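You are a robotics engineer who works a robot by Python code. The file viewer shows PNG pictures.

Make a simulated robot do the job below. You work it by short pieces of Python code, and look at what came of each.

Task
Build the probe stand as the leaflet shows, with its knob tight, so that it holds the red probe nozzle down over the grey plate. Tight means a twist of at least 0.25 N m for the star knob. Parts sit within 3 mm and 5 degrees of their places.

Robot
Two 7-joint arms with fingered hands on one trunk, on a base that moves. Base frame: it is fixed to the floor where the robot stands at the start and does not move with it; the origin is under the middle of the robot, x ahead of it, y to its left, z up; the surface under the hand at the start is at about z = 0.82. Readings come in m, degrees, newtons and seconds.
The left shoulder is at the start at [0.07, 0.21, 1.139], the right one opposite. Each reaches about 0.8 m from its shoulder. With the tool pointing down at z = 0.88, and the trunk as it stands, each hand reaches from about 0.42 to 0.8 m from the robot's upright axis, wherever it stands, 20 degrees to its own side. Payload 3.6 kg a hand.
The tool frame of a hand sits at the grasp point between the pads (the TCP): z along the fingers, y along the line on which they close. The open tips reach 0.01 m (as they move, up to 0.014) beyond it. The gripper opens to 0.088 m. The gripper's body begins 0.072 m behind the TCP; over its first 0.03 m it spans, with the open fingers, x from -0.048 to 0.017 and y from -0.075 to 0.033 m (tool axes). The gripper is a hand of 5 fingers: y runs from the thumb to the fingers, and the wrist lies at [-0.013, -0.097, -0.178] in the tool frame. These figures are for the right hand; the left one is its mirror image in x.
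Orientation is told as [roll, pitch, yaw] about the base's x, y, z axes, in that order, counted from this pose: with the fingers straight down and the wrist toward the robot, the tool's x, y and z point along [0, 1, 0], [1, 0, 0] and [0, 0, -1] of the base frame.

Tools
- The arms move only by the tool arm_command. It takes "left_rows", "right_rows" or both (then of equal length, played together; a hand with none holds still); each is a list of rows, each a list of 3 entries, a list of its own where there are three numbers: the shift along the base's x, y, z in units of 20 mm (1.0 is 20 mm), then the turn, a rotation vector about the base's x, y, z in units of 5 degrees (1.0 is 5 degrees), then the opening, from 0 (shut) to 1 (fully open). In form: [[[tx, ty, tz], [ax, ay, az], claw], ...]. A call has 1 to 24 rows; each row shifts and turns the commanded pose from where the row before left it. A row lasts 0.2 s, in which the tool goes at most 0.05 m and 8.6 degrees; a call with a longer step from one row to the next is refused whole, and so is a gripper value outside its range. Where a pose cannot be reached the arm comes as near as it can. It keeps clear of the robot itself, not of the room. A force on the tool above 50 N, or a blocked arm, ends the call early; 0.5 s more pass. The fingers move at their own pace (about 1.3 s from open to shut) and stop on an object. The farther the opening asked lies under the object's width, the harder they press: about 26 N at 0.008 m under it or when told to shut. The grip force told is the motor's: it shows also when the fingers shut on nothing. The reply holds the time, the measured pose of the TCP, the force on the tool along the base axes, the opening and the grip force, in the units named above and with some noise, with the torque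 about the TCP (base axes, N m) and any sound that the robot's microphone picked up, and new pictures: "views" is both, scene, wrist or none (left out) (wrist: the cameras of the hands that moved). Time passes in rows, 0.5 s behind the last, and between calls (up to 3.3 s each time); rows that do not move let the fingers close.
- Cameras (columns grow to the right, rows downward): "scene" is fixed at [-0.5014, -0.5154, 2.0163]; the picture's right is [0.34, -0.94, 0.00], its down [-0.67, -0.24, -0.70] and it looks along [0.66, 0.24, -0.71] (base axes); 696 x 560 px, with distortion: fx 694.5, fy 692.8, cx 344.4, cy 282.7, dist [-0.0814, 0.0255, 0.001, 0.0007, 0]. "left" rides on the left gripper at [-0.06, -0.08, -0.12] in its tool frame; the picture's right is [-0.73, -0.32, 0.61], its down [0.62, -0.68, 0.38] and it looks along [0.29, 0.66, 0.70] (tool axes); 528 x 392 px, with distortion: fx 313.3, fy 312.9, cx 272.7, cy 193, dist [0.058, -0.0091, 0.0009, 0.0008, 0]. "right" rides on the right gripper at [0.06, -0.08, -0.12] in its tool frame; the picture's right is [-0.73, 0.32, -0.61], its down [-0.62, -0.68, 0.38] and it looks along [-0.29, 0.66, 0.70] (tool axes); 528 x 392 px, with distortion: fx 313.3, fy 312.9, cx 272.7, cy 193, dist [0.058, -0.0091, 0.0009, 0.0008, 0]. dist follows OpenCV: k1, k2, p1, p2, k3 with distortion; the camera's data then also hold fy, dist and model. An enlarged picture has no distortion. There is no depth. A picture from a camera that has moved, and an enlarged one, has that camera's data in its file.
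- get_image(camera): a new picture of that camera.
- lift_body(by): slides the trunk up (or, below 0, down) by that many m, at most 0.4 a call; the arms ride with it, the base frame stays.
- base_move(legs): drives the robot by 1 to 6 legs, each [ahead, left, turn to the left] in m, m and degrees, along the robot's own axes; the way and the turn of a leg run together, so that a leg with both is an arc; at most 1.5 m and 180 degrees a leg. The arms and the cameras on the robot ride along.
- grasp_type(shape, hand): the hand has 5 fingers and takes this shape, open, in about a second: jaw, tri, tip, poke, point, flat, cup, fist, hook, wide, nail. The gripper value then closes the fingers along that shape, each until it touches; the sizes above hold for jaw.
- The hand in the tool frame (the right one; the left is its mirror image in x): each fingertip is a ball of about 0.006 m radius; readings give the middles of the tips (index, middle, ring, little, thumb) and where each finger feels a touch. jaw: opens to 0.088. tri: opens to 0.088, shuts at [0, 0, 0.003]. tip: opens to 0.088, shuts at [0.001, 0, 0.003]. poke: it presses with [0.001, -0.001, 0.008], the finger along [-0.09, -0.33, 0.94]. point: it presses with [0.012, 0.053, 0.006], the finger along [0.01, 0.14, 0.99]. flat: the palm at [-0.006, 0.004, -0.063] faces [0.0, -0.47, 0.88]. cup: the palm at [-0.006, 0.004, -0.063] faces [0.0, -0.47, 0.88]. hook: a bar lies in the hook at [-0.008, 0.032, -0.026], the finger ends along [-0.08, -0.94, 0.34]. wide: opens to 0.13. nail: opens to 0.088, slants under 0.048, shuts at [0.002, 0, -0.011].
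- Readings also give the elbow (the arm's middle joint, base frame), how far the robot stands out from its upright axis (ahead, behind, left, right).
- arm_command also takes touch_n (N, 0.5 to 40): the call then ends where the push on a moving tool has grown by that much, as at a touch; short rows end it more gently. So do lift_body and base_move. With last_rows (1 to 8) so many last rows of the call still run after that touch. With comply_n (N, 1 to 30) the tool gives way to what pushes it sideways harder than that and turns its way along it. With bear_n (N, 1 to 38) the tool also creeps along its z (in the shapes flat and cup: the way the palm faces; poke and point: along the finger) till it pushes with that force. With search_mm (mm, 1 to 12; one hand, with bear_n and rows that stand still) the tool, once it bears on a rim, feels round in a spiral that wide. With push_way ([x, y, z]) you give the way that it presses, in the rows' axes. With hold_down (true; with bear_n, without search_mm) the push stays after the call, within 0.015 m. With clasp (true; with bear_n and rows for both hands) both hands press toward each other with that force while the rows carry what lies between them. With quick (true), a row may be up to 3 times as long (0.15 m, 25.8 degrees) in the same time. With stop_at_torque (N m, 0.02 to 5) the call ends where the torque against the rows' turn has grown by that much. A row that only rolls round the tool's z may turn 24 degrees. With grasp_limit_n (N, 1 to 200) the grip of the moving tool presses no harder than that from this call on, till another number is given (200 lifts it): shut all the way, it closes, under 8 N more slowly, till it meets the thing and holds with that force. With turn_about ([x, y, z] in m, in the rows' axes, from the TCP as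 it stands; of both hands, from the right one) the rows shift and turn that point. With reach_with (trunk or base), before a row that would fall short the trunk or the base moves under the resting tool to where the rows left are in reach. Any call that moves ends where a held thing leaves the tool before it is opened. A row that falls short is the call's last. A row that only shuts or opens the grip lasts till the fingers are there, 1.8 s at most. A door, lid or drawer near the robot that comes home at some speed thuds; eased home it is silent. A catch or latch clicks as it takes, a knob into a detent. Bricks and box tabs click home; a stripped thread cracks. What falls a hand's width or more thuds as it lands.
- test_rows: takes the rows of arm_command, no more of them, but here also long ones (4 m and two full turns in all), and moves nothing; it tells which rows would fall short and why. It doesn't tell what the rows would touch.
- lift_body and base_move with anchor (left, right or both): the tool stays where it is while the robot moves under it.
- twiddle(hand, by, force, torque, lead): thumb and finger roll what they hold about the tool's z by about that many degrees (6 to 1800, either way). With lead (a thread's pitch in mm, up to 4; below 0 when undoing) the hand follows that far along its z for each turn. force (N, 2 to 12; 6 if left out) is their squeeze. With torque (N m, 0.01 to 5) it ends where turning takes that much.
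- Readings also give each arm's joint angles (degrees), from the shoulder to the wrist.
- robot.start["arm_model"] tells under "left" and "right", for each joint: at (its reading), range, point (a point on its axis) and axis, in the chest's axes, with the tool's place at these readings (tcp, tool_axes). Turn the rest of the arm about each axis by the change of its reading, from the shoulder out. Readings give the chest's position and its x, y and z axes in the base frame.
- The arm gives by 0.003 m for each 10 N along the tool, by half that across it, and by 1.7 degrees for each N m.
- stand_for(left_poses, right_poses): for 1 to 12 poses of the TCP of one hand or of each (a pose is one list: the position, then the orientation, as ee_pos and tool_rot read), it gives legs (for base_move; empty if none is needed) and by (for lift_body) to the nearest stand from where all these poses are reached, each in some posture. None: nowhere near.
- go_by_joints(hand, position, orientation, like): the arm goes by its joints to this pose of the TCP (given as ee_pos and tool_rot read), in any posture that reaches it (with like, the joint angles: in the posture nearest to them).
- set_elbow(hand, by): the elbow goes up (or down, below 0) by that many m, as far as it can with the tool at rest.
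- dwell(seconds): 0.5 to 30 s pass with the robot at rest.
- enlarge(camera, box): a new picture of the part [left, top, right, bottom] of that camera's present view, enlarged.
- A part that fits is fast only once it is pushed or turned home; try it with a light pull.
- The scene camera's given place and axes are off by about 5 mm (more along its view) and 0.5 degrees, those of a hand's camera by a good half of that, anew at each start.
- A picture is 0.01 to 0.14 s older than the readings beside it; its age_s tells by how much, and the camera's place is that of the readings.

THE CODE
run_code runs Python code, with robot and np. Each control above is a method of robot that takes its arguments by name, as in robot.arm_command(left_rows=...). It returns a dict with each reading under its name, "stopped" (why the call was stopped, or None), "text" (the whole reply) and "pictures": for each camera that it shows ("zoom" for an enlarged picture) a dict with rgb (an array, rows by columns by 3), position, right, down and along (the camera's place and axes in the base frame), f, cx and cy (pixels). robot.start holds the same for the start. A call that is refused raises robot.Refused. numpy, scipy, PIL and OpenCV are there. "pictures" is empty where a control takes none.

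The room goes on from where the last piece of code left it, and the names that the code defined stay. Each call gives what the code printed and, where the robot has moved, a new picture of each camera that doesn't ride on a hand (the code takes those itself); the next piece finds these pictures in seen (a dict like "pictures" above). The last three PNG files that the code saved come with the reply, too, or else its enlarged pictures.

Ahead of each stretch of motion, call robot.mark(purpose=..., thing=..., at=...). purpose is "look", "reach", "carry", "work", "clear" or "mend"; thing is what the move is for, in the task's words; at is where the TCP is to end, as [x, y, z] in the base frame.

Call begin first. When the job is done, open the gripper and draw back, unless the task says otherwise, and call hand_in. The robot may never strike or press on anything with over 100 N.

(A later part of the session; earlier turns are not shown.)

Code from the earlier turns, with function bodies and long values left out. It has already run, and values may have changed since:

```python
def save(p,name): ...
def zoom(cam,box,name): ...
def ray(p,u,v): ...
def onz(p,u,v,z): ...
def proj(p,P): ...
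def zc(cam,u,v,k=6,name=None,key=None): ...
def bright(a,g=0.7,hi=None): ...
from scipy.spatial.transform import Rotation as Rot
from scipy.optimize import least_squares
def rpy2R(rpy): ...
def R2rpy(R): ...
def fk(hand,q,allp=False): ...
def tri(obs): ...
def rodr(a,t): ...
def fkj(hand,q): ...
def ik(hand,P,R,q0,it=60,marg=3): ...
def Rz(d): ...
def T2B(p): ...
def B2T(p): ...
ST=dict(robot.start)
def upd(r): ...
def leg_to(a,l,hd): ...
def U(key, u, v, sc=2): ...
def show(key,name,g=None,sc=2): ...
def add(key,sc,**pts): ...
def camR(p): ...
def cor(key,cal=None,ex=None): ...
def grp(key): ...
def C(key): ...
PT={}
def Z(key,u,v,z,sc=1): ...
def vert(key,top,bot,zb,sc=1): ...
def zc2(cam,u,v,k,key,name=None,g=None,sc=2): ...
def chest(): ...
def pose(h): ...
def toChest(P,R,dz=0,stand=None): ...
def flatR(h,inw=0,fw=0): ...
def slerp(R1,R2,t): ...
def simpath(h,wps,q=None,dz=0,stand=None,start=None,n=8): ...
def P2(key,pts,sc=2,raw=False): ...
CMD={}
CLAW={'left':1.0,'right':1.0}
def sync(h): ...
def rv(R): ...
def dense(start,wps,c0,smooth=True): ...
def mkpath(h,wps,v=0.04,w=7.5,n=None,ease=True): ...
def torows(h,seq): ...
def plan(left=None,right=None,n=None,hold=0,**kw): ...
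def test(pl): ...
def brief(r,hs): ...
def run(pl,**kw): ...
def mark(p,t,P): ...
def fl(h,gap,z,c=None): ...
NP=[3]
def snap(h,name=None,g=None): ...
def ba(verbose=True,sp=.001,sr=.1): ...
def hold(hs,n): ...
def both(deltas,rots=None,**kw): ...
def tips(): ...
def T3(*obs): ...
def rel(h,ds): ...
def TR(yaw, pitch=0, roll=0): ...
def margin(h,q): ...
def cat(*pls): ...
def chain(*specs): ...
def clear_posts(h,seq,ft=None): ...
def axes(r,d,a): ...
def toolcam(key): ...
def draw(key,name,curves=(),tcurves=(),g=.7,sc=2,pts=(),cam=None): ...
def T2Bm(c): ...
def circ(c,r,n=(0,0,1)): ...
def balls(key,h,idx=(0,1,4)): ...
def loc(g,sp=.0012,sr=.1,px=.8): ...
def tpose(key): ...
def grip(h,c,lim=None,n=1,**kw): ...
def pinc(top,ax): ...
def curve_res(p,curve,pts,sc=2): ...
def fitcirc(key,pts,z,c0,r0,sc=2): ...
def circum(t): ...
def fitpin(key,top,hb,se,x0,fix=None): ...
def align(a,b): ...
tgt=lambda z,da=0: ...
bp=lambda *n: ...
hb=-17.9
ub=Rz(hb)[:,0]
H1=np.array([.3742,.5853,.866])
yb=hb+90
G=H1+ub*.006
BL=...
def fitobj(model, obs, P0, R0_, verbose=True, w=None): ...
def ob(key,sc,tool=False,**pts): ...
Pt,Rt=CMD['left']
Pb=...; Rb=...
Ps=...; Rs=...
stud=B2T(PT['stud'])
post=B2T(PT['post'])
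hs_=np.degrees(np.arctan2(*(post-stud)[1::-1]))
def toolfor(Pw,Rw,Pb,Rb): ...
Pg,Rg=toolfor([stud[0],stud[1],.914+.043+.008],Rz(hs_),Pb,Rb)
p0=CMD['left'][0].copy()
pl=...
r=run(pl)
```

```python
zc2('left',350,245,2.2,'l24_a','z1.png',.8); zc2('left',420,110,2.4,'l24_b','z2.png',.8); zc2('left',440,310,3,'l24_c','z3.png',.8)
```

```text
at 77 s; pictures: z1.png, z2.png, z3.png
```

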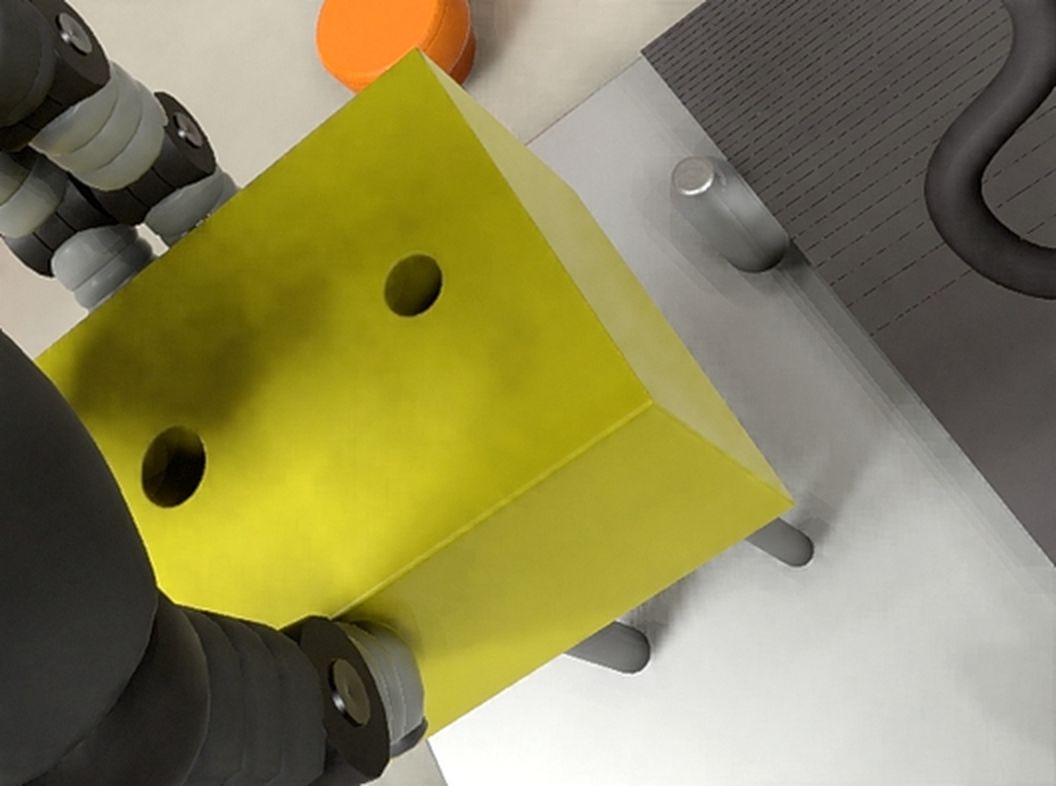

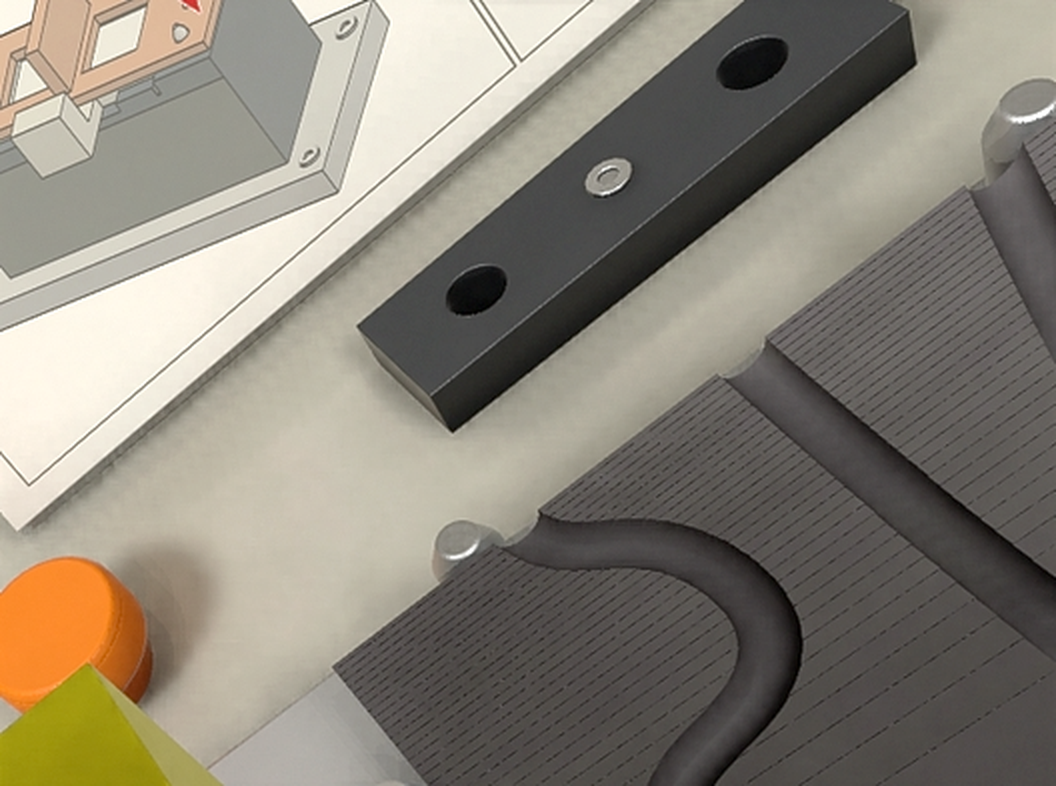

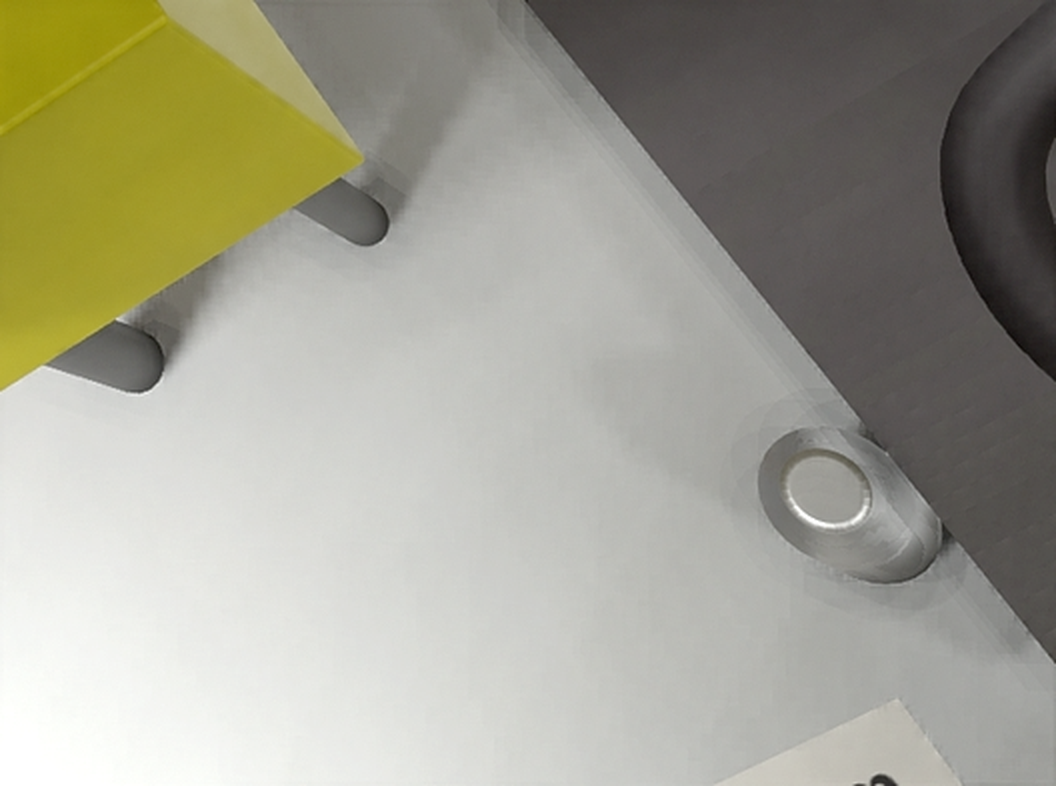

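```python
add('l24_a',2,pL2=(692,175)); add('l24_b',2,pB1=(458,541),pB2=(1028,100),hs=(608,177),hNL=(432,395),hNR=(909,9),lfBL=(29,485),lfM=(519,63)); add('l24_c',2,pL1=(826,488))
P,R=loc('l24'); print('tool',P,CMD['left'][0],rv(R@CMD['left'][1].T))
oL=ob('l24_a',2,H1=(174,466),H2=(413,285),FL=(418,47),FR=(652,402),FRb=(794,502))
oS=ob('s24_b',1.5,H1=(438,225),H2=(560,297),NL=(416,96),FL=(701,259),FR=(519,396),NR=(232,225),NRb=(271,391),FRb=(553,559),FLb=(732,425))
for o in (oL,oS,oL+oS):
    Pw,Rw=fitobj(BL,o,P+R@Pb,R@Rb); print(Pw,rv(Rw@Rz(hs_).T),'bottom holes - posts',((Pw+Rw@[0,0,-.043]-stud)*1000).round(1),((Pw+Rw@[.0338,0,-.043]-post)*1000).round(1))
print(P2('s24_b',[PT['post'],PT['pL2']],1.5),'seen (600,564),(886,584)')
print('feet',fitcirc('l24_c',[(120,321),(150,332),(164,360),(155,383),(138,393)],.8335,stud,.004)[0],fitcirc('l24_c',[(372,196),(386,210),(388,230),(375,245),(360,244)],.8335,post,.003)[0],stud,post)
```

```text
l24 shift [0.5 0.4 0.4] [ 0.   -0.1  -0.09] {'pL1': 0.9, 'pL2': 0.6, 'pB1': 1.3, 'pB2': 1.2, 'hs': 0.8, 'lfBL': 0.9, 'lfM': 0.5, 'hNR': 1.2, 'hNL': 1.1}
tool [0.3977 0.3663 0.9605] [0.3958 0.3673 0.96  ] [-0.0322  0.254   0.3009]
res [0.4 0.6 0.2 0.2 0.3]
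[0.398  0.3712 0.9652] [ 0.2047 -0.4148  0.3814] bottom holes - posts [ 2.3 -1.1  8.2] [ 2.5 -1.1 27. ]
res [0.7 0.  0.8 1.3 0.6 1.  0.8 0.7 1.2]
[0.3949 0.3674 0.9695] [0.1076 0.1481 0.9787] bottom holes - posts [-1.3 -5.  12.4] [-0.7 -5.  31.3]
res [1.1 0.8 0.8 1.4 0.9 0.8 0.4 1.3 1.1 0.5 1.2 1.4 0.9 1.7]
[0.3976 0.3712 0.9655] [ 0.2854 -0.066   0.8602] bottom holes - posts [ 1.6 -1.1  8.4] [ 2.1 -1.1 27.2]
[[600.7 563.3]
 [887.1 582.6]] seen (600,564),(886,584)
feet [0.3969 0.3731 0.0045] [0.3965 0.3387 0.003 ] [0.396  0.3724 0.9141] [0.3962 0.3386 0.8951]
at 77 s; pictures: none, as the robot has not moved
```

```python
Pw,Rw=np.array([.3978,.3712,.9654]),Rot.from_rotvec(np.radians([.25,-.15,.65])).as_matrix()@Rz(hs_)
Pb,Rb=R.T@(Pw-P),R.T@Rw
CMD['left']=(P,R); stud=np.array([.3962,.3725,.914])
tb=lambda zb:toolfor([stud[0],stud[1],zb+.043],Rz(hs_),Pb,Rb)
r=run(plan(left=[tb(.917)],n=2,ease=False))
r=run(plan(left=[tb(.885)],n=8,ease=False),touch_n=3)
def bz(): P_,R_=pose('left'); return P_+R_@(Pb+Rb@[0,0,-.043])
print(bz())
if not r['stopped']:
    r=run(plan(left=[tb(.831)],n=11,ease=False),touch_n=4); print(bz())
zc2('scene',203,258,8,'s25_b','z2.png',.8,1.5); zc2('left',350,245,1.6,'l25_a','z1.png',.8)
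```

```text
t 77.7 stopped: None
   | left_touch: [[-0.0065, 0.0274, 0.0027], [0.0066, 0.0267, 0.0031], -, -, [0.0002, -0.0239, 0.0029]]
   | left joints allow a turn about the tool's z of: [40.0, -100.0]
 left P [0.3954 0.3679 0.9539] dP [-0.7  0.3 -1.2] dR [0.2 0.1 0.2] F [-0.3 -0.5 -1.7] M [-0.02  0.02 -0.02] op 0.0433 gf 14.0 q [99, 45, -122, 114, 44, -58, 91]
t 79.7 stopped: None
   | left_touch: [[-0.0069, 0.0267, 0.0033], [0.0083, 0.0272, 0.0046], -, -, [-0.0012, -0.023, 0.0022]]
   | left joints allow a turn about the tool's z of: [40.0, -110.0]
 left P [0.3952 0.3674 0.9214] dP [-0.9 -0.1 -1.7] dR [0.2 0.1 0.3] F [ 0.7  0.  -1.8] M [ 0.03 -0.03  0.  ] op 0.043 gf 14.2 q [95, 44, -123, 112, 39, -56, 94]
[0.3953 0.3725 0.8833]
t 82.7 stopped: stopped in row 11 (left hand): the force on the tool changed by as much as was asked; the commanded pose now lies on the row's line, as far along as the tool got
   | left_touch: [[-0.0063, 0.0272, 0.003], [0.0077, 0.0265, 0.005], -, -, [-0.0006, -0.0225, 0.0019]]
   | left joints allow a turn about the tool's z of: [40.0, -110.0]
   | stopped in row 11 (left hand): the force on the tool changed by as much as was asked; the commanded pose now lies on the row's line, as far along as the tool got
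 left P [0.396  0.3686 0.8711] dP [-0.1  1.1  2. ] dR [ 0.2 -0.   0.2] F [-1.5 -0.9 -0.3] M [-0.01 -0.08 -0.01] op 0.0429 gf 14.1 q [88, 41, -124, 107, 32, -53, 98]
[0.3961 0.3737 0.833 ]
at 83 s; pictures: scene, z2.png, z1.png
```

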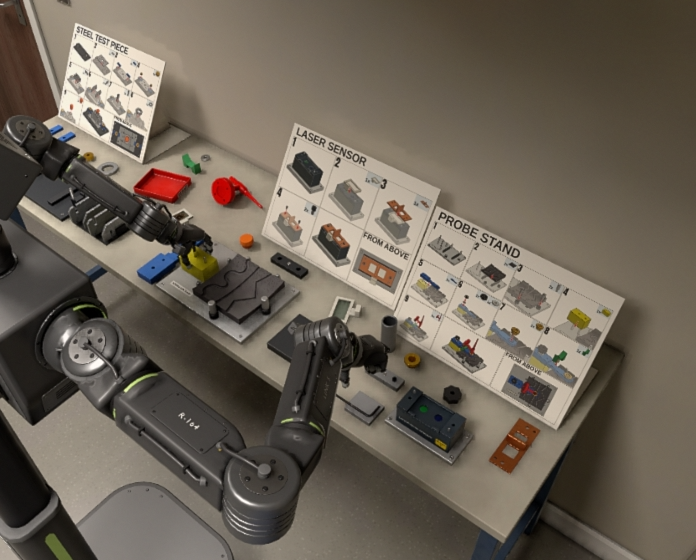

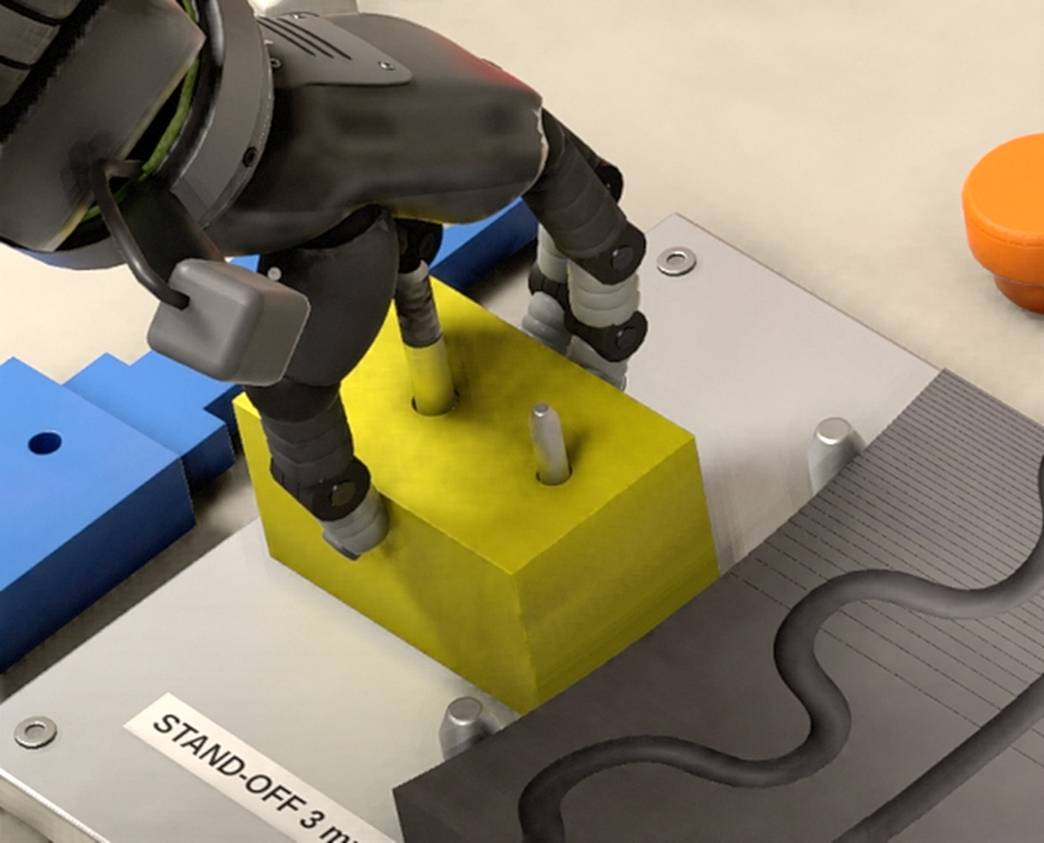

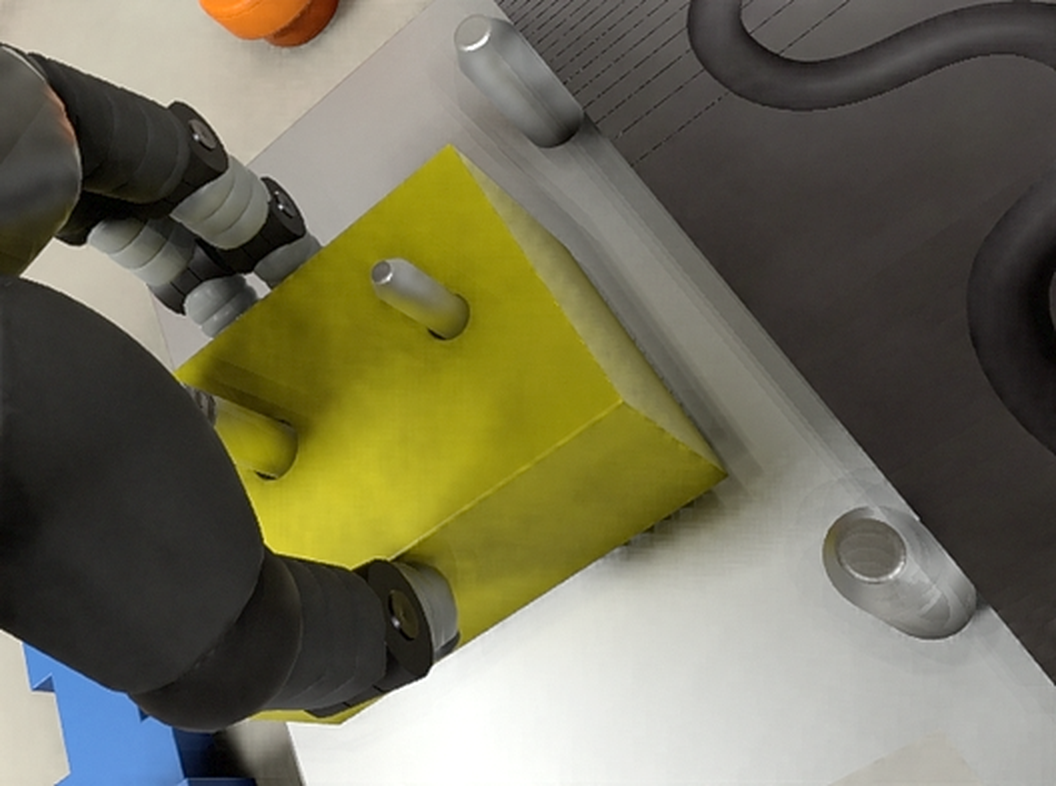

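```python
mark('clear','yellow block',CMD['left'][0]+[0,0,.06])
r=grip('left',.72)
A1=B2T(PT['armH1']); A2=B2T(PT['armH2'])
ha=np.degrees(np.arctan2(*((B2T(PT['armFL'])+B2T(PT['armFR']))/2-A1)[1::-1])); print(ha,np.degrees(np.arctan2(*(A2-A1)[1::-1])))
AM_={n:(Rz(ha).T@(B2T(PT[n])-A1)).round(4) for n in ('armH2','headFL','headFR','headNL','armFL','armFR','nFL','nFR','nNL','nNR')}; print(AM_)
print(fitcirc('l9_arm',[(604,110),(620,75),(660,62),(695,78),(705,103),(690,137),(655,149),(618,138)],.8328,[.466,.462],.013))
# curled ring finger: joints in its plane
Pt=np.array([.3803,.5816,.8839]); Rt=TR(72.5)
for uv,x in (((215,205),.021),((140,198),.031)):
    o,d=ray(C('s22_b'),uv[0]/1.5,uv[1]/1.5); o=Rt.T@(B2T(o)-Pt); d=Rt.T@B2T(d); print(o+d*(x-o[0])/d[0])
GA=A1+Rz(ha)[:,0]*.028
for roll in (0,-10,10):
    print('roll',roll); simpath('left',[([.396,.37,.93],TR(0)),([GA[0],GA[1]-.02,.93],TR(70,0,roll)),([GA[0],GA[1],.87],TR(ha+90,0,roll)),([GA[0],GA[1],.838],TR(ha+90,0,roll))])
```

```text
t 84.3 stopped: None
   | left_mean force: [-0.38, -0.03, 0.26]
   | right_mean force: [-0.05, -0.21, -0.17]
   | left joints allow a turn about the tool's z of: [40.0, -110.0]
 left P [0.3961 0.3688 0.8711] dP [0.2 0.2 0. ] dR [-0.   0.1  0. ] F [-0.2 -0.9  0.2] M [0.   0.   0.01] op 0.0649 gf 0.1 q [88, 41, -124, 106, 32, -53, 97]
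[[-0.0077, 0.038, 0.0036], [0.0079, 0.0387, 0.0047], [0.0208, -0.0056, -0.0481], [0.031, -0.0072, -0.0532], [0.0005, -0.039, 0.0035]]
2.007590865652669 2.770737318941232
{'armH2': array([ 0.0341,  0.0005, -0.0012]), 'headFL': array([ 0.0479,  0.025 , -0.001 ]), 'headFR': array([ 0.0489, -0.0241, -0.0015]), 'headNL': array([-0.0313,  0.0246, -0.0006]), 'armFL': array([ 0.1607,  0.0179, -0.0097]), 'armFR': array([ 0.1603, -0.0179, -0.0085]), 'nFL': array([ 0.0874,  0.0188, -0.0119]), 'nFR': array([ 0.0861, -0.0179, -0.0085]), 'nNL': array([ 0.0652,  0.0177, -0.0085]), 'nNR': array([ 0.066 , -0.0166, -0.0114])}
(array([0.4657, 0.4612, 0.0127]), array([ 0.3,  1.1, -0.5, -0.9,  0.2,  1.8, -1. , -0.8]))
[ 0.021  -0.0023 -0.0291]
[ 0.031   0.0213 -0.0191]
roll 0
left [0.396 0.37  0.93 ] err 0.2 0.1 [  96.   44. -123.  112.   40.  -55.   92.]
left [0.354 0.437 0.93 ] err 0.0 0.0 [ 107.   30. -138.  109.   71.  -80.  151.]
left [0.354 0.457 0.87 ] err 0.2 0.0 [  97.   27. -137.   94.   79.  -80.  162.]
left [0.354 0.457 0.838] err 0.1 0.1 [  92.   25. -138.   90.   78.  -78.  162.]
roll -10
left [0.396 0.37  0.93 ] err 0.2 0.1 [  96.   44. -123.  112.   40.  -55.   92.]
left [0.354 0.437 0.93 ] err 0.1 0.0 [ 106.   35. -137.  115.   59.  -80.  162.]
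left [0.354 0.457 0.87 ] err 9.4 9.4 [  96.   30. -136.   99.   69.  -80.  171.]
left [0.354 0.457 0.838] err 9.4 8.9 [  89.   30. -133.   95.   65.  -80.  171.]
roll 10
left [0.396 0.37  0.93 ] err 0.2 0.1 [  96.   44. -123.  112.   40.  -55.   92.]
left [0.354 0.437 0.93 ] err 0.1 0.0 [ 108.   24. -140.  101.   82.  -80.  141.]
left [0.354 0.457 0.87 ] err 0.2 0.0 [  97.   22. -140.   85.   91.  -80.  149.]
left [0.354 0.457 0.838] err 0.1 0.1 [  92.   21. -141.   81.   90.  -78.  149.]
at 84 s; pictures: scene
```

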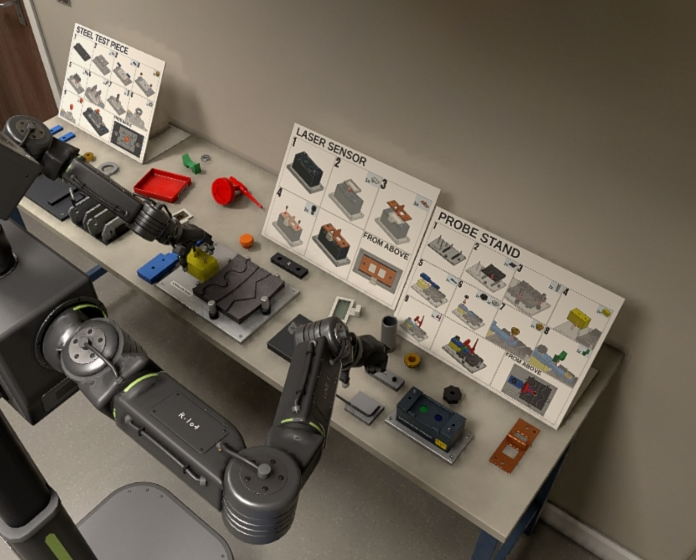

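```python
ha=2.1; GA=A1+Rz(ha)[:,0]*.030
p0=CMD['left'][0].copy()
pl=plan(left=[(p0+[0,0,.03],None),(p0+[-.003,.012,.062],TR(8)),([GA[0]+.005,GA[1]-.02,.925],TR(62)),([GA[0],GA[1],.885],TR(ha+90))],v=.03)
test(pl); print(clear_posts('left',pl['left']))
mark('reach','blue arm',[GA[0],GA[1],.838])
r=run(pl)
upd(robot.grasp_type(shape='jaw',hand='left')); CLAW['left']=1; print(ST['left_fingertips'])
NP[0]=26; snap('left','z1.png'); zc2('scene',175,258,6,'s26_b','z2.png',.8,1.5)
```

```text
15 rows: every row is in reach
left fingertips at the last pose, as now bent (base frame): [[0.502, 0.351, 0.881], [0.488, 0.355, 0.88], [0.462, 0.317, 0.932], [0.452, 0.319, 0.937], [0.473, 0.279, 0.881]]
[[0.028 0.038 0.039 0.042 0.048 0.056 0.059 0.061 0.063 0.062 0.062 0.061 0.061 0.06  0.06 ]
 [0.882 0.914 0.928 0.928 0.928 0.927 0.925 0.924 0.922 0.92  0.915 0.906 0.894 0.885 0.88 ]]
t 87.9 stopped: None
   | left joints allow a turn about the tool's z of: [120.0, -30.0]
 left P [0.3545 0.4561 0.8842] dP [-1.3 -1.3 -0.8] dR [ 0.1  0.  -0. ] F [-0.5 -0.4 -0.3] M [-0.01 -0.03  0.  ] op 0.0649 gf 0.1 q [100, 26, -140, 96, 82, -80, 162]
[[-0.0051, 0.0491, 0.0017], [0.0094, 0.0495, 0.0034], [0.0235, 0.0453, 0.0009], [0.0358, 0.039, -0.0119], [0.0, -0.0505, 0.0003]]
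at 89 s; pictures: scene, z1.png, z2.png
```

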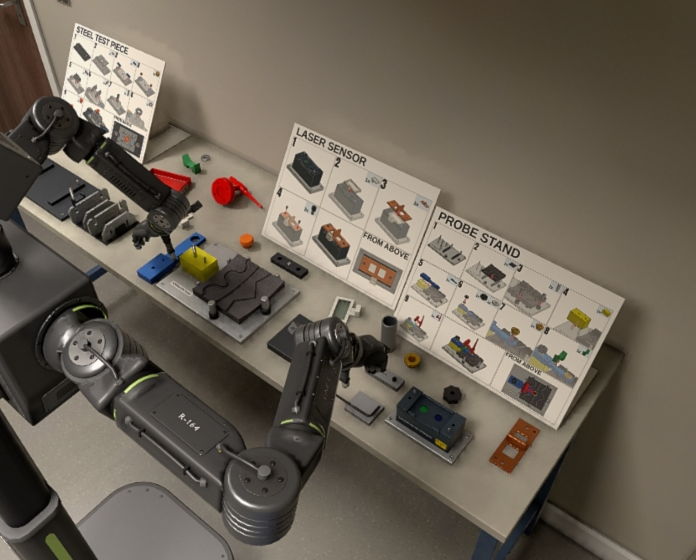

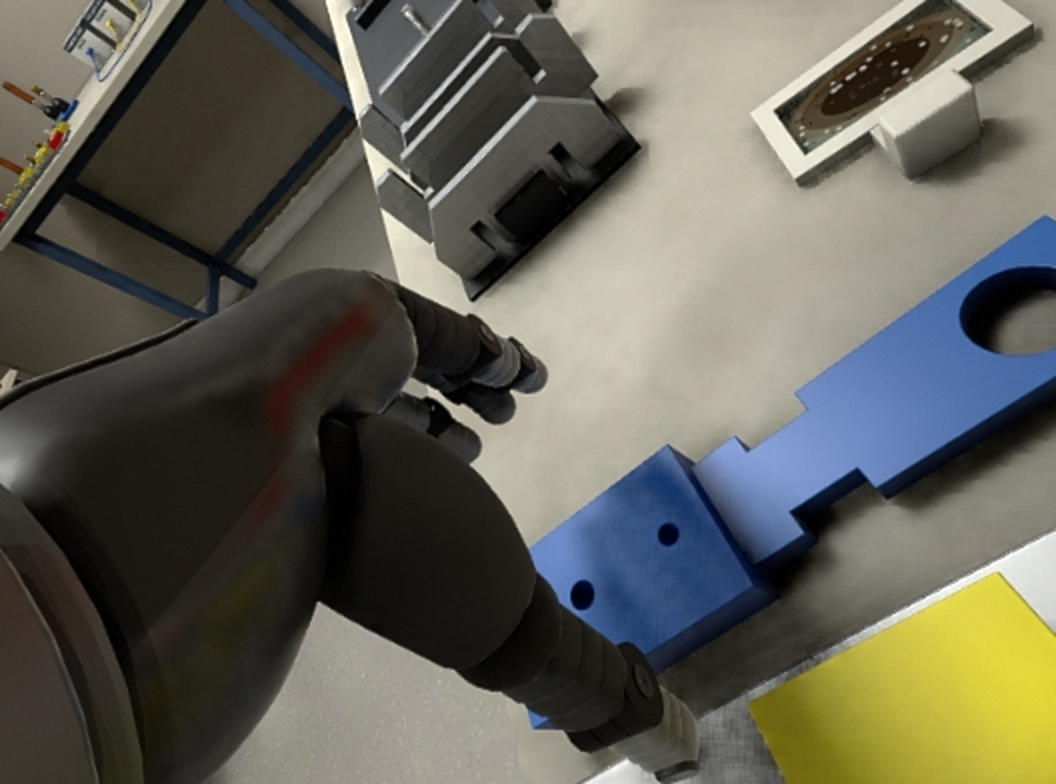

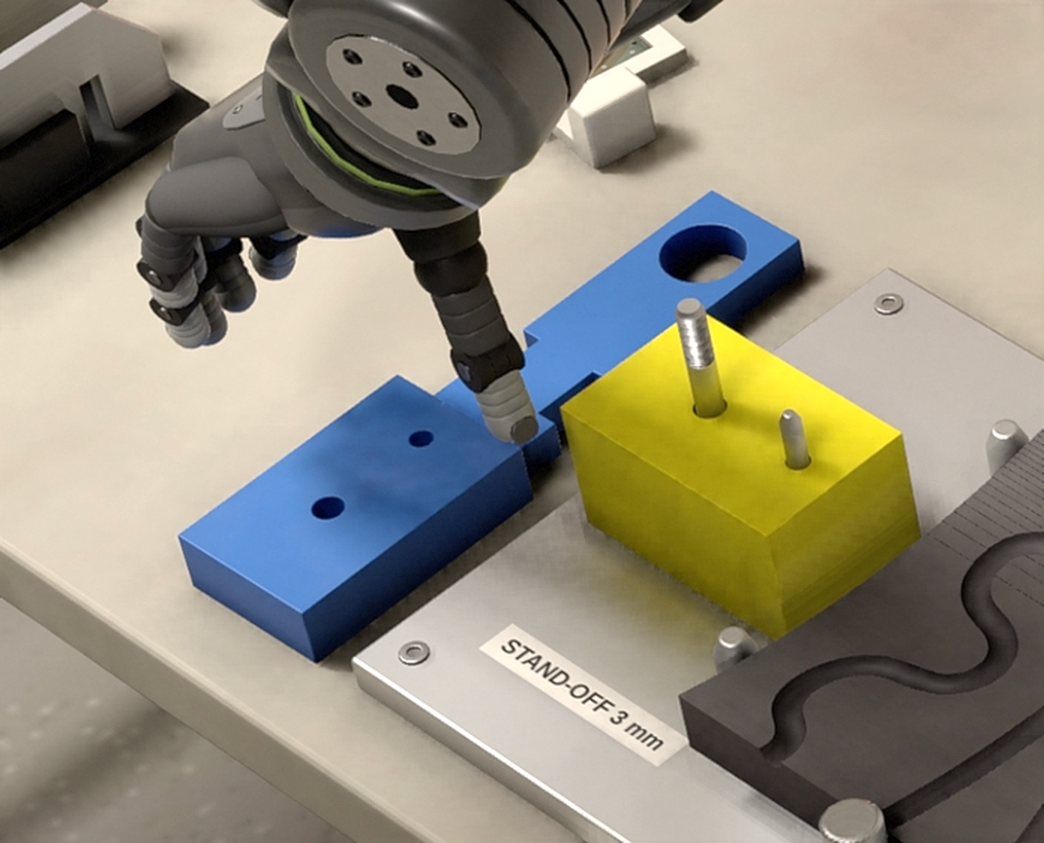

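```python
add('l26_full',2,armH1=(582,594),armH2=(668,534),headFL=(668,445),armFL=(1045,215),nFL=(795,393),nNL=(734,435))
P,R=loc('l26',px=.6); print(P,CMD['left'][0]); CMD['left']=(P,R)
CLAW['left']=.66
r=run(plan(left=[([GA[0],GA[1]+.001,.855],TR(ha+90))],n=5,hold=1)); print(ST['left_fingertips']); tips()
r=run(plan(left=[([GA[0],GA[1]+.001,.8372],TR(ha+90))],n=4,ease=False),touch_n=3)
zc2('scene',170,262,8,'s27_b','z2.png',.8,1.5); zc2('left',330,245,1.6,'l27_a','z1.png',.7)
```

```text
l26 shift [-0.5 -0.3  0.5] [0.01 0.03 0.03] {'armFL': 0.4, 'headFL': 0.8, 'armH2': 0.4, 'armH1': 1.0, 'nFL': 1.3, 'nNL': 0.4}
[0.3525 0.4557 0.8852] [0.3559 0.4573 0.885 ]
t 90.2 stopped: None
   | left joints allow a turn about the tool's z of: [120.0, -30.0]
 left P [0.3581 0.4594 0.8548] dP [ 2.3  1.1 -0.2] dR [-0.3 -0.2  0.1] F [1.4 0.4 0.5] M [ 0.01 -0.03 -0.04] op 0.0585 gf 0.1 q [96, 25, -140, 92, 80, -77, 163]
[[-0.0048, 0.0354, 0.0041], [0.0086, 0.0343, 0.0023], [0.0226, 0.0364, -0.0001], [0.0362, 0.0374, -0.0112], [-0.0002, -0.0347, 0.0031]]
left tips [[0.3616, 0.495, 0.8505], [0.3482, 0.4934, 0.8523], [0.3342, 0.4949, 0.8546], [0.3205, 0.4955, 0.8657], [0.3597, 0.4247, 0.8519]]
right tips [[0.3369, -0.1984, 0.9963], [0.3346, -0.2117, 0.9966], [0.2897, -0.2181, 1.0458], [0.2871, -0.2274, 1.0516], [0.2622, -0.1918, 0.9962]]
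t 91.5 stopped: None
   | left_touch: [-, -, -, -, [-0.0017, -0.0414, 0.0048]]
   | left joints allow a turn about the tool's z of: [130.0, -30.0]
 left P [0.3584 0.4579 0.8362] dP [ 2.6 -0.4 -1. ] dR [-0.3 -0.1  0.1] F [0.4 1.4 0. ] M [-0.02 -0.01 -0.02] op 0.0583 gf 0.1 q [93, 25, -140, 90, 79, -76, 163]
at 91 s; pictures: scene, z2.png, z1.png
```

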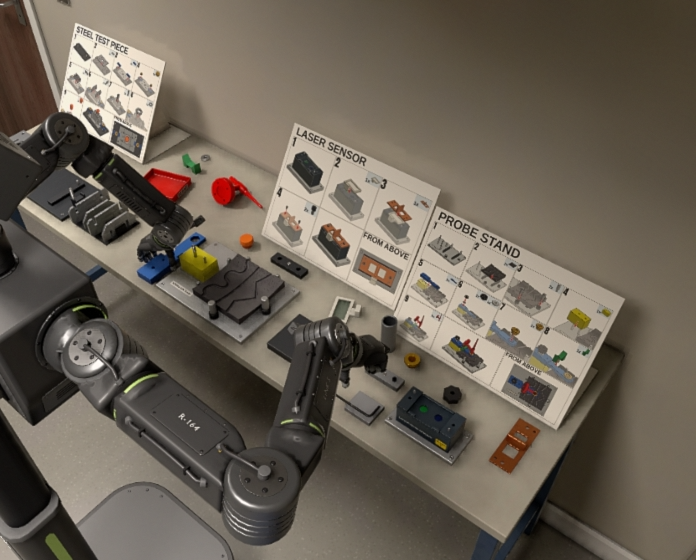

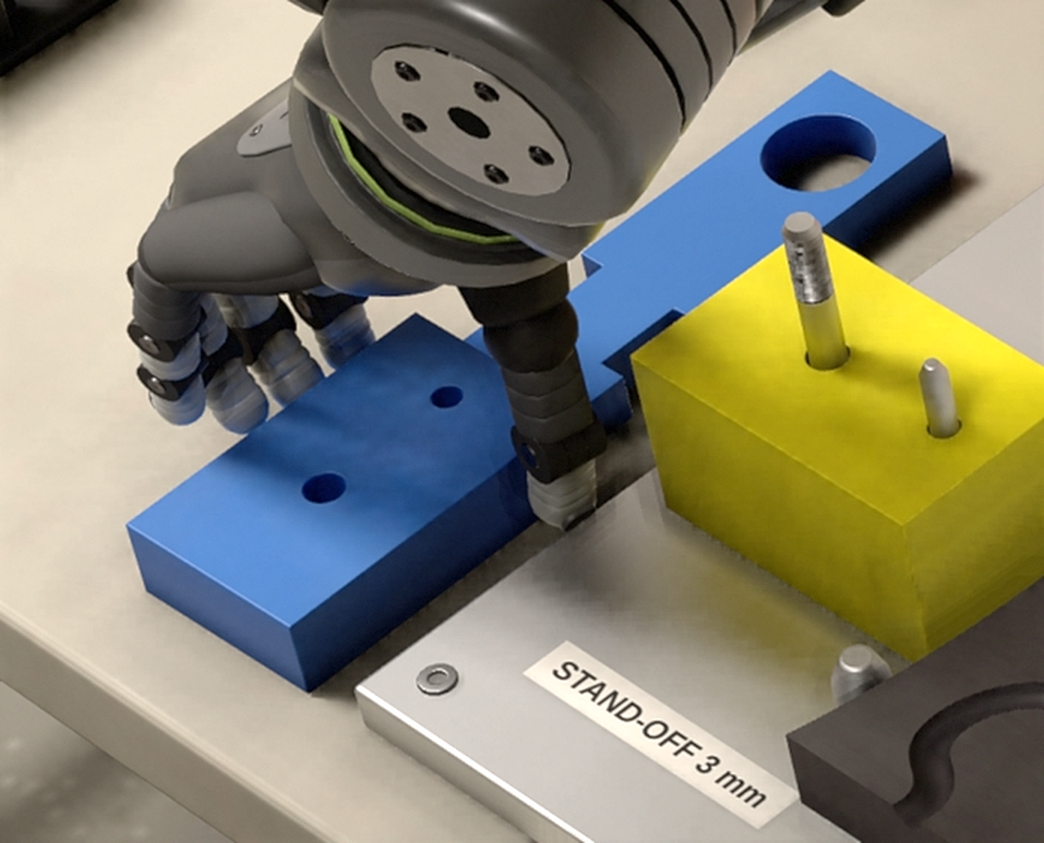

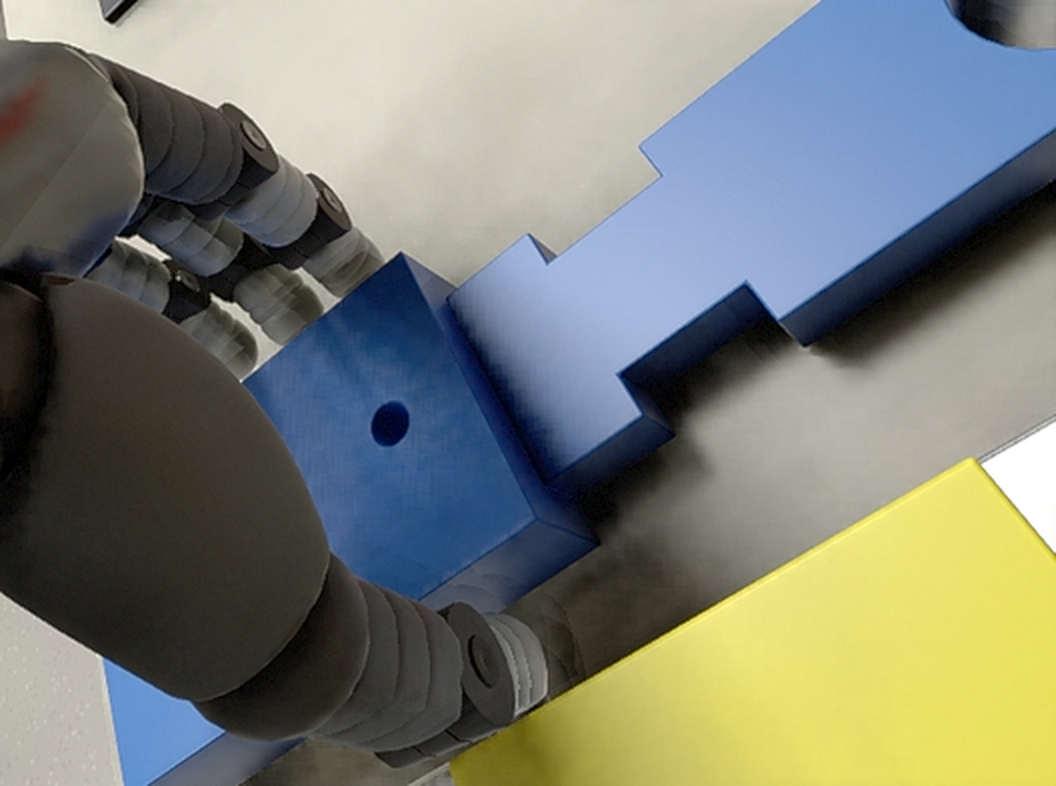

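```python
r=grip('left',0,lim=16,n=2)
zc2('scene',170,262,8,'s28_b','z2.png',.8,1.5); zc2('left',360,225,1.6,'l28_a','z1.png',.7)
```

```text
t 92.8 stopped: None
   | left_mean force: [0.09, 0.06, 0.12]
   | left_touch: [[-0.0052, 0.0241, 0.0035], [0.0096, 0.0245, 0.0028], [0.023, 0.024, -0.0003], -, [-0.0008, -0.0252, 0.0037]]
   | right_mean force: [-0.17, 0.11, 0.03]
   | left joints allow a turn about the tool's z of: [130.0, -30.0]
 left P [0.3588 0.4579 0.8359] dP [ 2.9 -0.4 -1.3] dR [-0.3 -0.2  0. ] F [ 0.1 -0.2 -0.2] M [-0.04 -0.    0.  ] op 0.0429 gf 15.8 q [93, 24, -140, 90, 78, -76, 163]
[[-0.0047, 0.0278, 0.0033], [0.0097, 0.0284, 0.0027], [0.0235, 0.0272, 0.0], [0.0358, 0.0245, -0.0106], [-0.0013, -0.0293, 0.0041]]
at 93 s; pictures: scene, z2.png, z1.png
```

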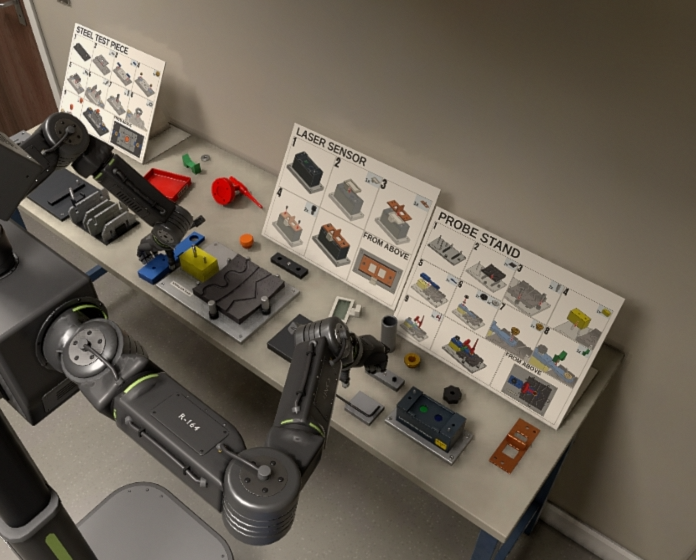

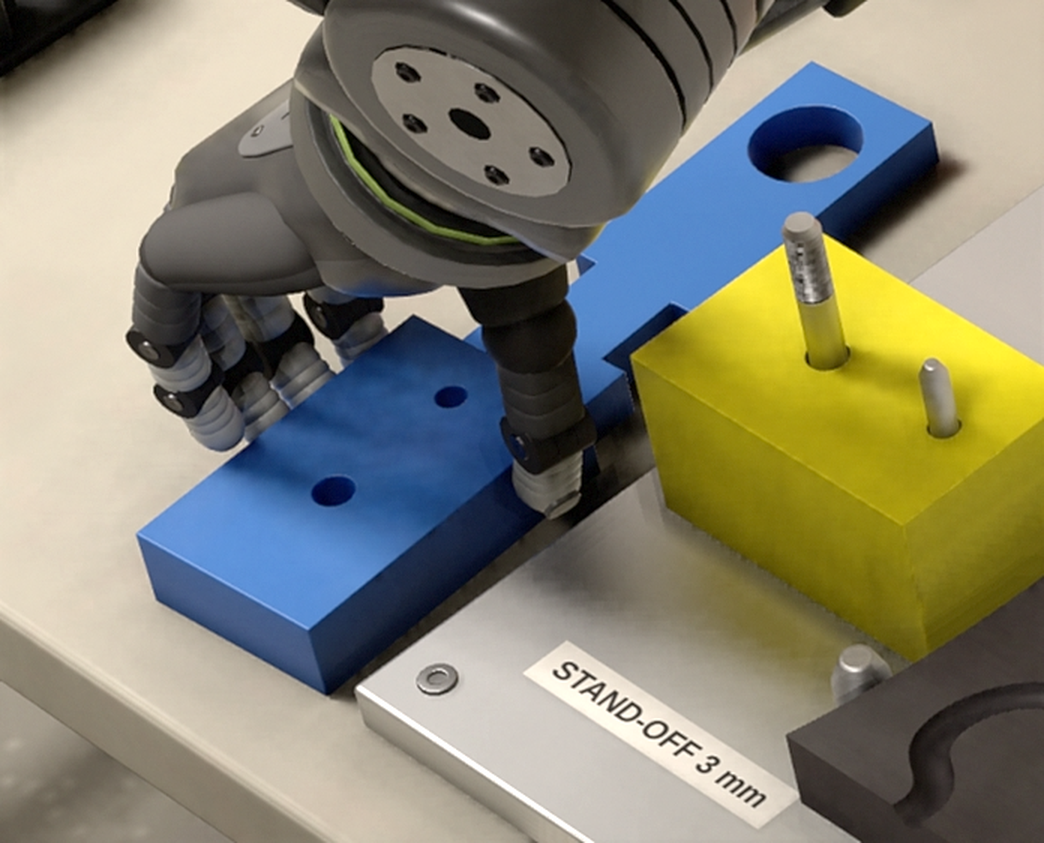

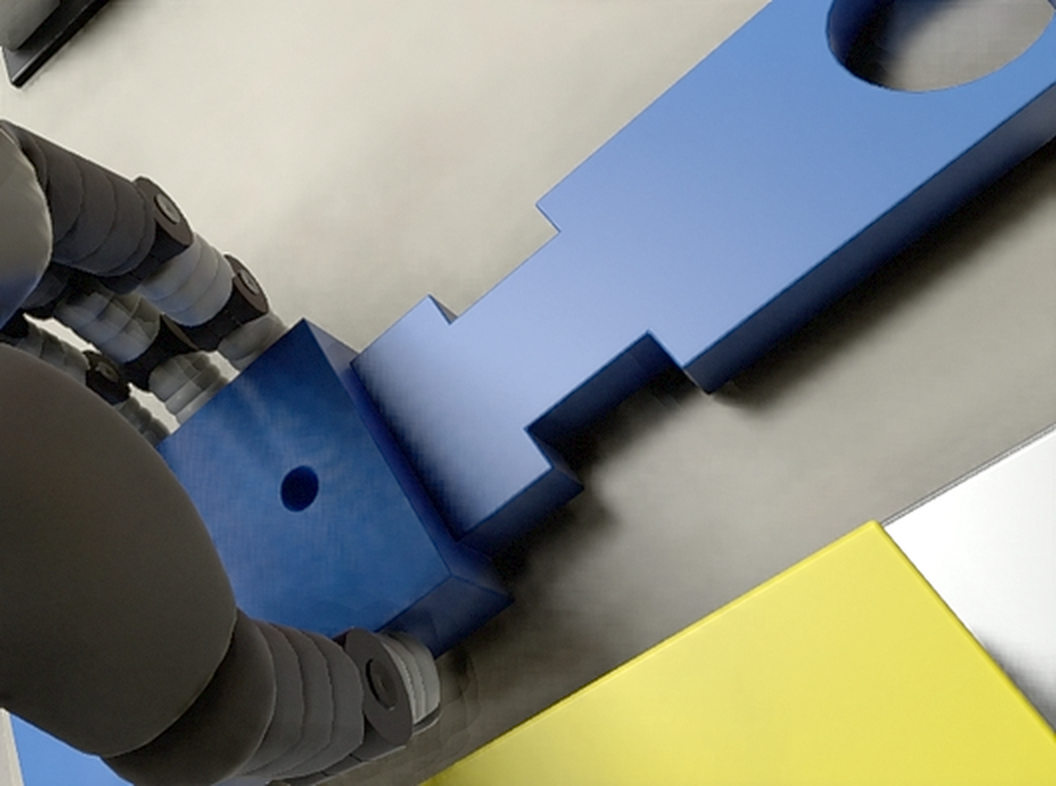

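```python
AR=dict(H1=[0,0,0],H2=[.034,0,0],hFL=[.048,.0245,0],hFR=[.048,-.0245,0],hNL=[-.0313,.0245,0],hNR=[-.0313,-.0245,0],hFRb=[.048,-.0245,-.018],hNRb=[-.0313,-.0245,-.018],hNLb=[-.0313,.0245,-.018],
 nNL=[.066,.0178,-.0085],nNR=[.066,-.0178,-.0085],nFL=[.087,.0178,-.0085],nFR=[.087,-.0178,-.0085],nFRb=[.087,-.0178,-.018],eL=[.1605,.0178,-.0085],eR=[.1605,-.0178,-.0085],eRb=[.1605,-.0178,-.018],eLb=[.1605,.0178,-.018],eye=[.14,0,-.0085])
Pt,Rt=CMD['left']
Pa,Ra=fitobj(AR,ob('l28_a',2,True,H2=(300,487),hFL=(304,318),hFR=(451,573),hFRb=(514,600),nNL=(430,295),nNR=(551,468),nFL=(536,205),nFR=(682,370),nFRb=(707,394)),Rt.T@(A1-Pt),Rt.T@Rz(ha))
print(Pa,rv(Rt@Ra))
Ps,Rs=fitobj(AR,ob('s28_b',1.5,H1=(333,490),H2=(451,396),hFL=(413,315),hNL=(136,536),hNR=(309,630),hNRb=(329,695),hNLb=(157,599),eL=(813,61),eR=(932,122),eRb=(939,161),eye=(805,143)),A1,Rz(ha)); print(Ps,rv(Rs),'tool',Ps-Rs@Ra.T@Pa)
Pg,Rg=toolfor([stud[0],stud[1],.914+.018+.008],Rz(hs_),Pa,Ra); print(Pg,rv(Rg@TR(0).T))
p0=Pt.copy()
pl=chain(dict(fn=lambda:{'left':rel('left',[[0,.001,.004],[0,.001,.012]])}),dict(left=[(p0+[0,.002,.05],slerp(Rt,Rg,.05)),(p0+[.003,-.003,.09],slerp(Rt,Rg,.25)),(p0+[.015,-.04,.11],slerp(Rt,Rg,.55)),(Pg+[0,.01,.006],slerp(Rt,Rg,.93)),(Pg,Rg)],v=.03,w=7))
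test(pl)
def objclear(seq,Po,Ro,box):
    out=[]
    for P,R,c in seq:
        Rw=R@Ro; Pw=P+R@Po; d=[]
        for q in ([.396,.3725,.914],[.396,.3386,.895],[.421,.404,.877],[.372,.404,.877]):
            l=Rw.T@(np.array(q)-Pw); d.append(np.linalg.norm(np.maximum(0,[max(box[0][0]-l[0],l[0]-box[1][0]),max(box[0][1]-l[1],l[1]-box[1][1]),box[0][2]-l[2]])))
        out.append(round(min(d),3))
    return np.array(out)
print(objclear(pl['left'],Pa,Ra,([-.032,-.025,-.018],[.161,.025,0])))
```

```text
res [1.7 0.8 1.2 2.8 1.5 2.5 0.2 0.6 1.3]
[ 0.0301 -0.0027 -0.0022] [ 0.344  -0.5148  4.4225]
res [2.  1.3 0.3 0.5 0.5 1.9 1.2 2.  0.9 3.6 1.8]
[0.3223 0.4471 0.8487] [-0.2957  0.3243  4.9658] tool [0.3522 0.4512 0.846 ]
[0.3978 0.3424 0.9375] [ 0.5201  0.3357 -2.0324]
18 rows: every row is in reach
left fingertips at the last pose, as now bent (base frame): [[0.514, 0.18, 0.934], [0.52, 0.194, 0.934], [0.524, 0.206, 0.937], [0.526, 0.219, 0.947], [0.463, 0.204, 0.934]]
[0.03  0.031 0.03  0.027 0.026 0.032 0.034 0.023 0.016 0.017 0.018 0.018 0.017 0.016 0.015 0.014 0.011 0.008]
at 93 s; pictures: scene
```

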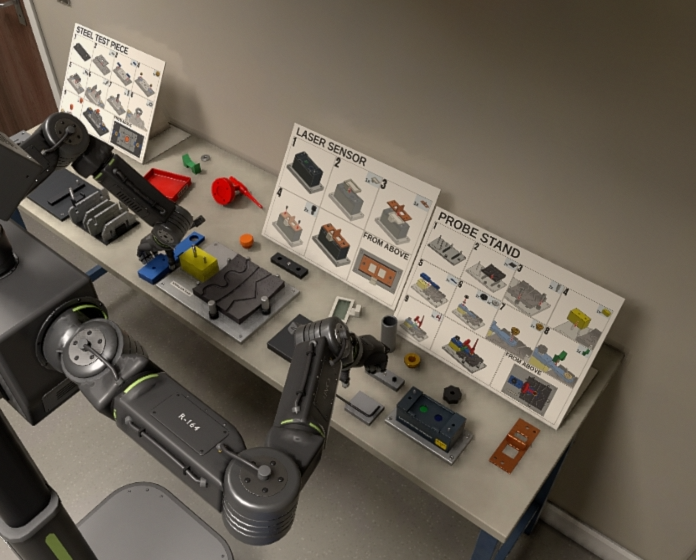

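```python
mark('carry','blue arm',Pg-[0,0,.045]); r=run(pl); print(ST['left_fingertips'])
NP[0]=29; snap('left'); zc2('scene',215,258,6,'s29_b','z2.png',.8,1.5); zc2('left',370,225,1.7,'l29_a','z1.png',.7); zc2('left',430,110,2.6,'l29_b','z3.png',.7); zc2('left',440,310,3,'l29_c')
```

```text
t 97.0 stopped: None
   | left_touch: [[-0.0055, 0.0248, 0.0033], [0.0094, 0.0239, 0.003], [0.0235, 0.0238, -0.0003], -, [0.0003, -0.0254, 0.0036]]
   | left joints allow a turn about the tool's z of: [40.0, -100.0]
 left P [0.3994 0.3439 0.9355] dP [ 1.6  1.5 -2. ] dR [-0.4 -0.  -0.1] F [-0.2  0.3 -0.3] M [ 0.01 -0.02 -0.02] op 0.0418 gf 15.9 q [100, 39, -126, 112, 42, -54, 94]
[[-0.0047, 0.0278, 0.0033], [0.0097, 0.0284, 0.0027], [0.0235, 0.0272, 0.0], [0.0356, 0.0241, -0.0097], [0.0002, -0.0295, 0.0021]]
at 97 s; pictures: scene, z2.png, z1.png, z3.png
```

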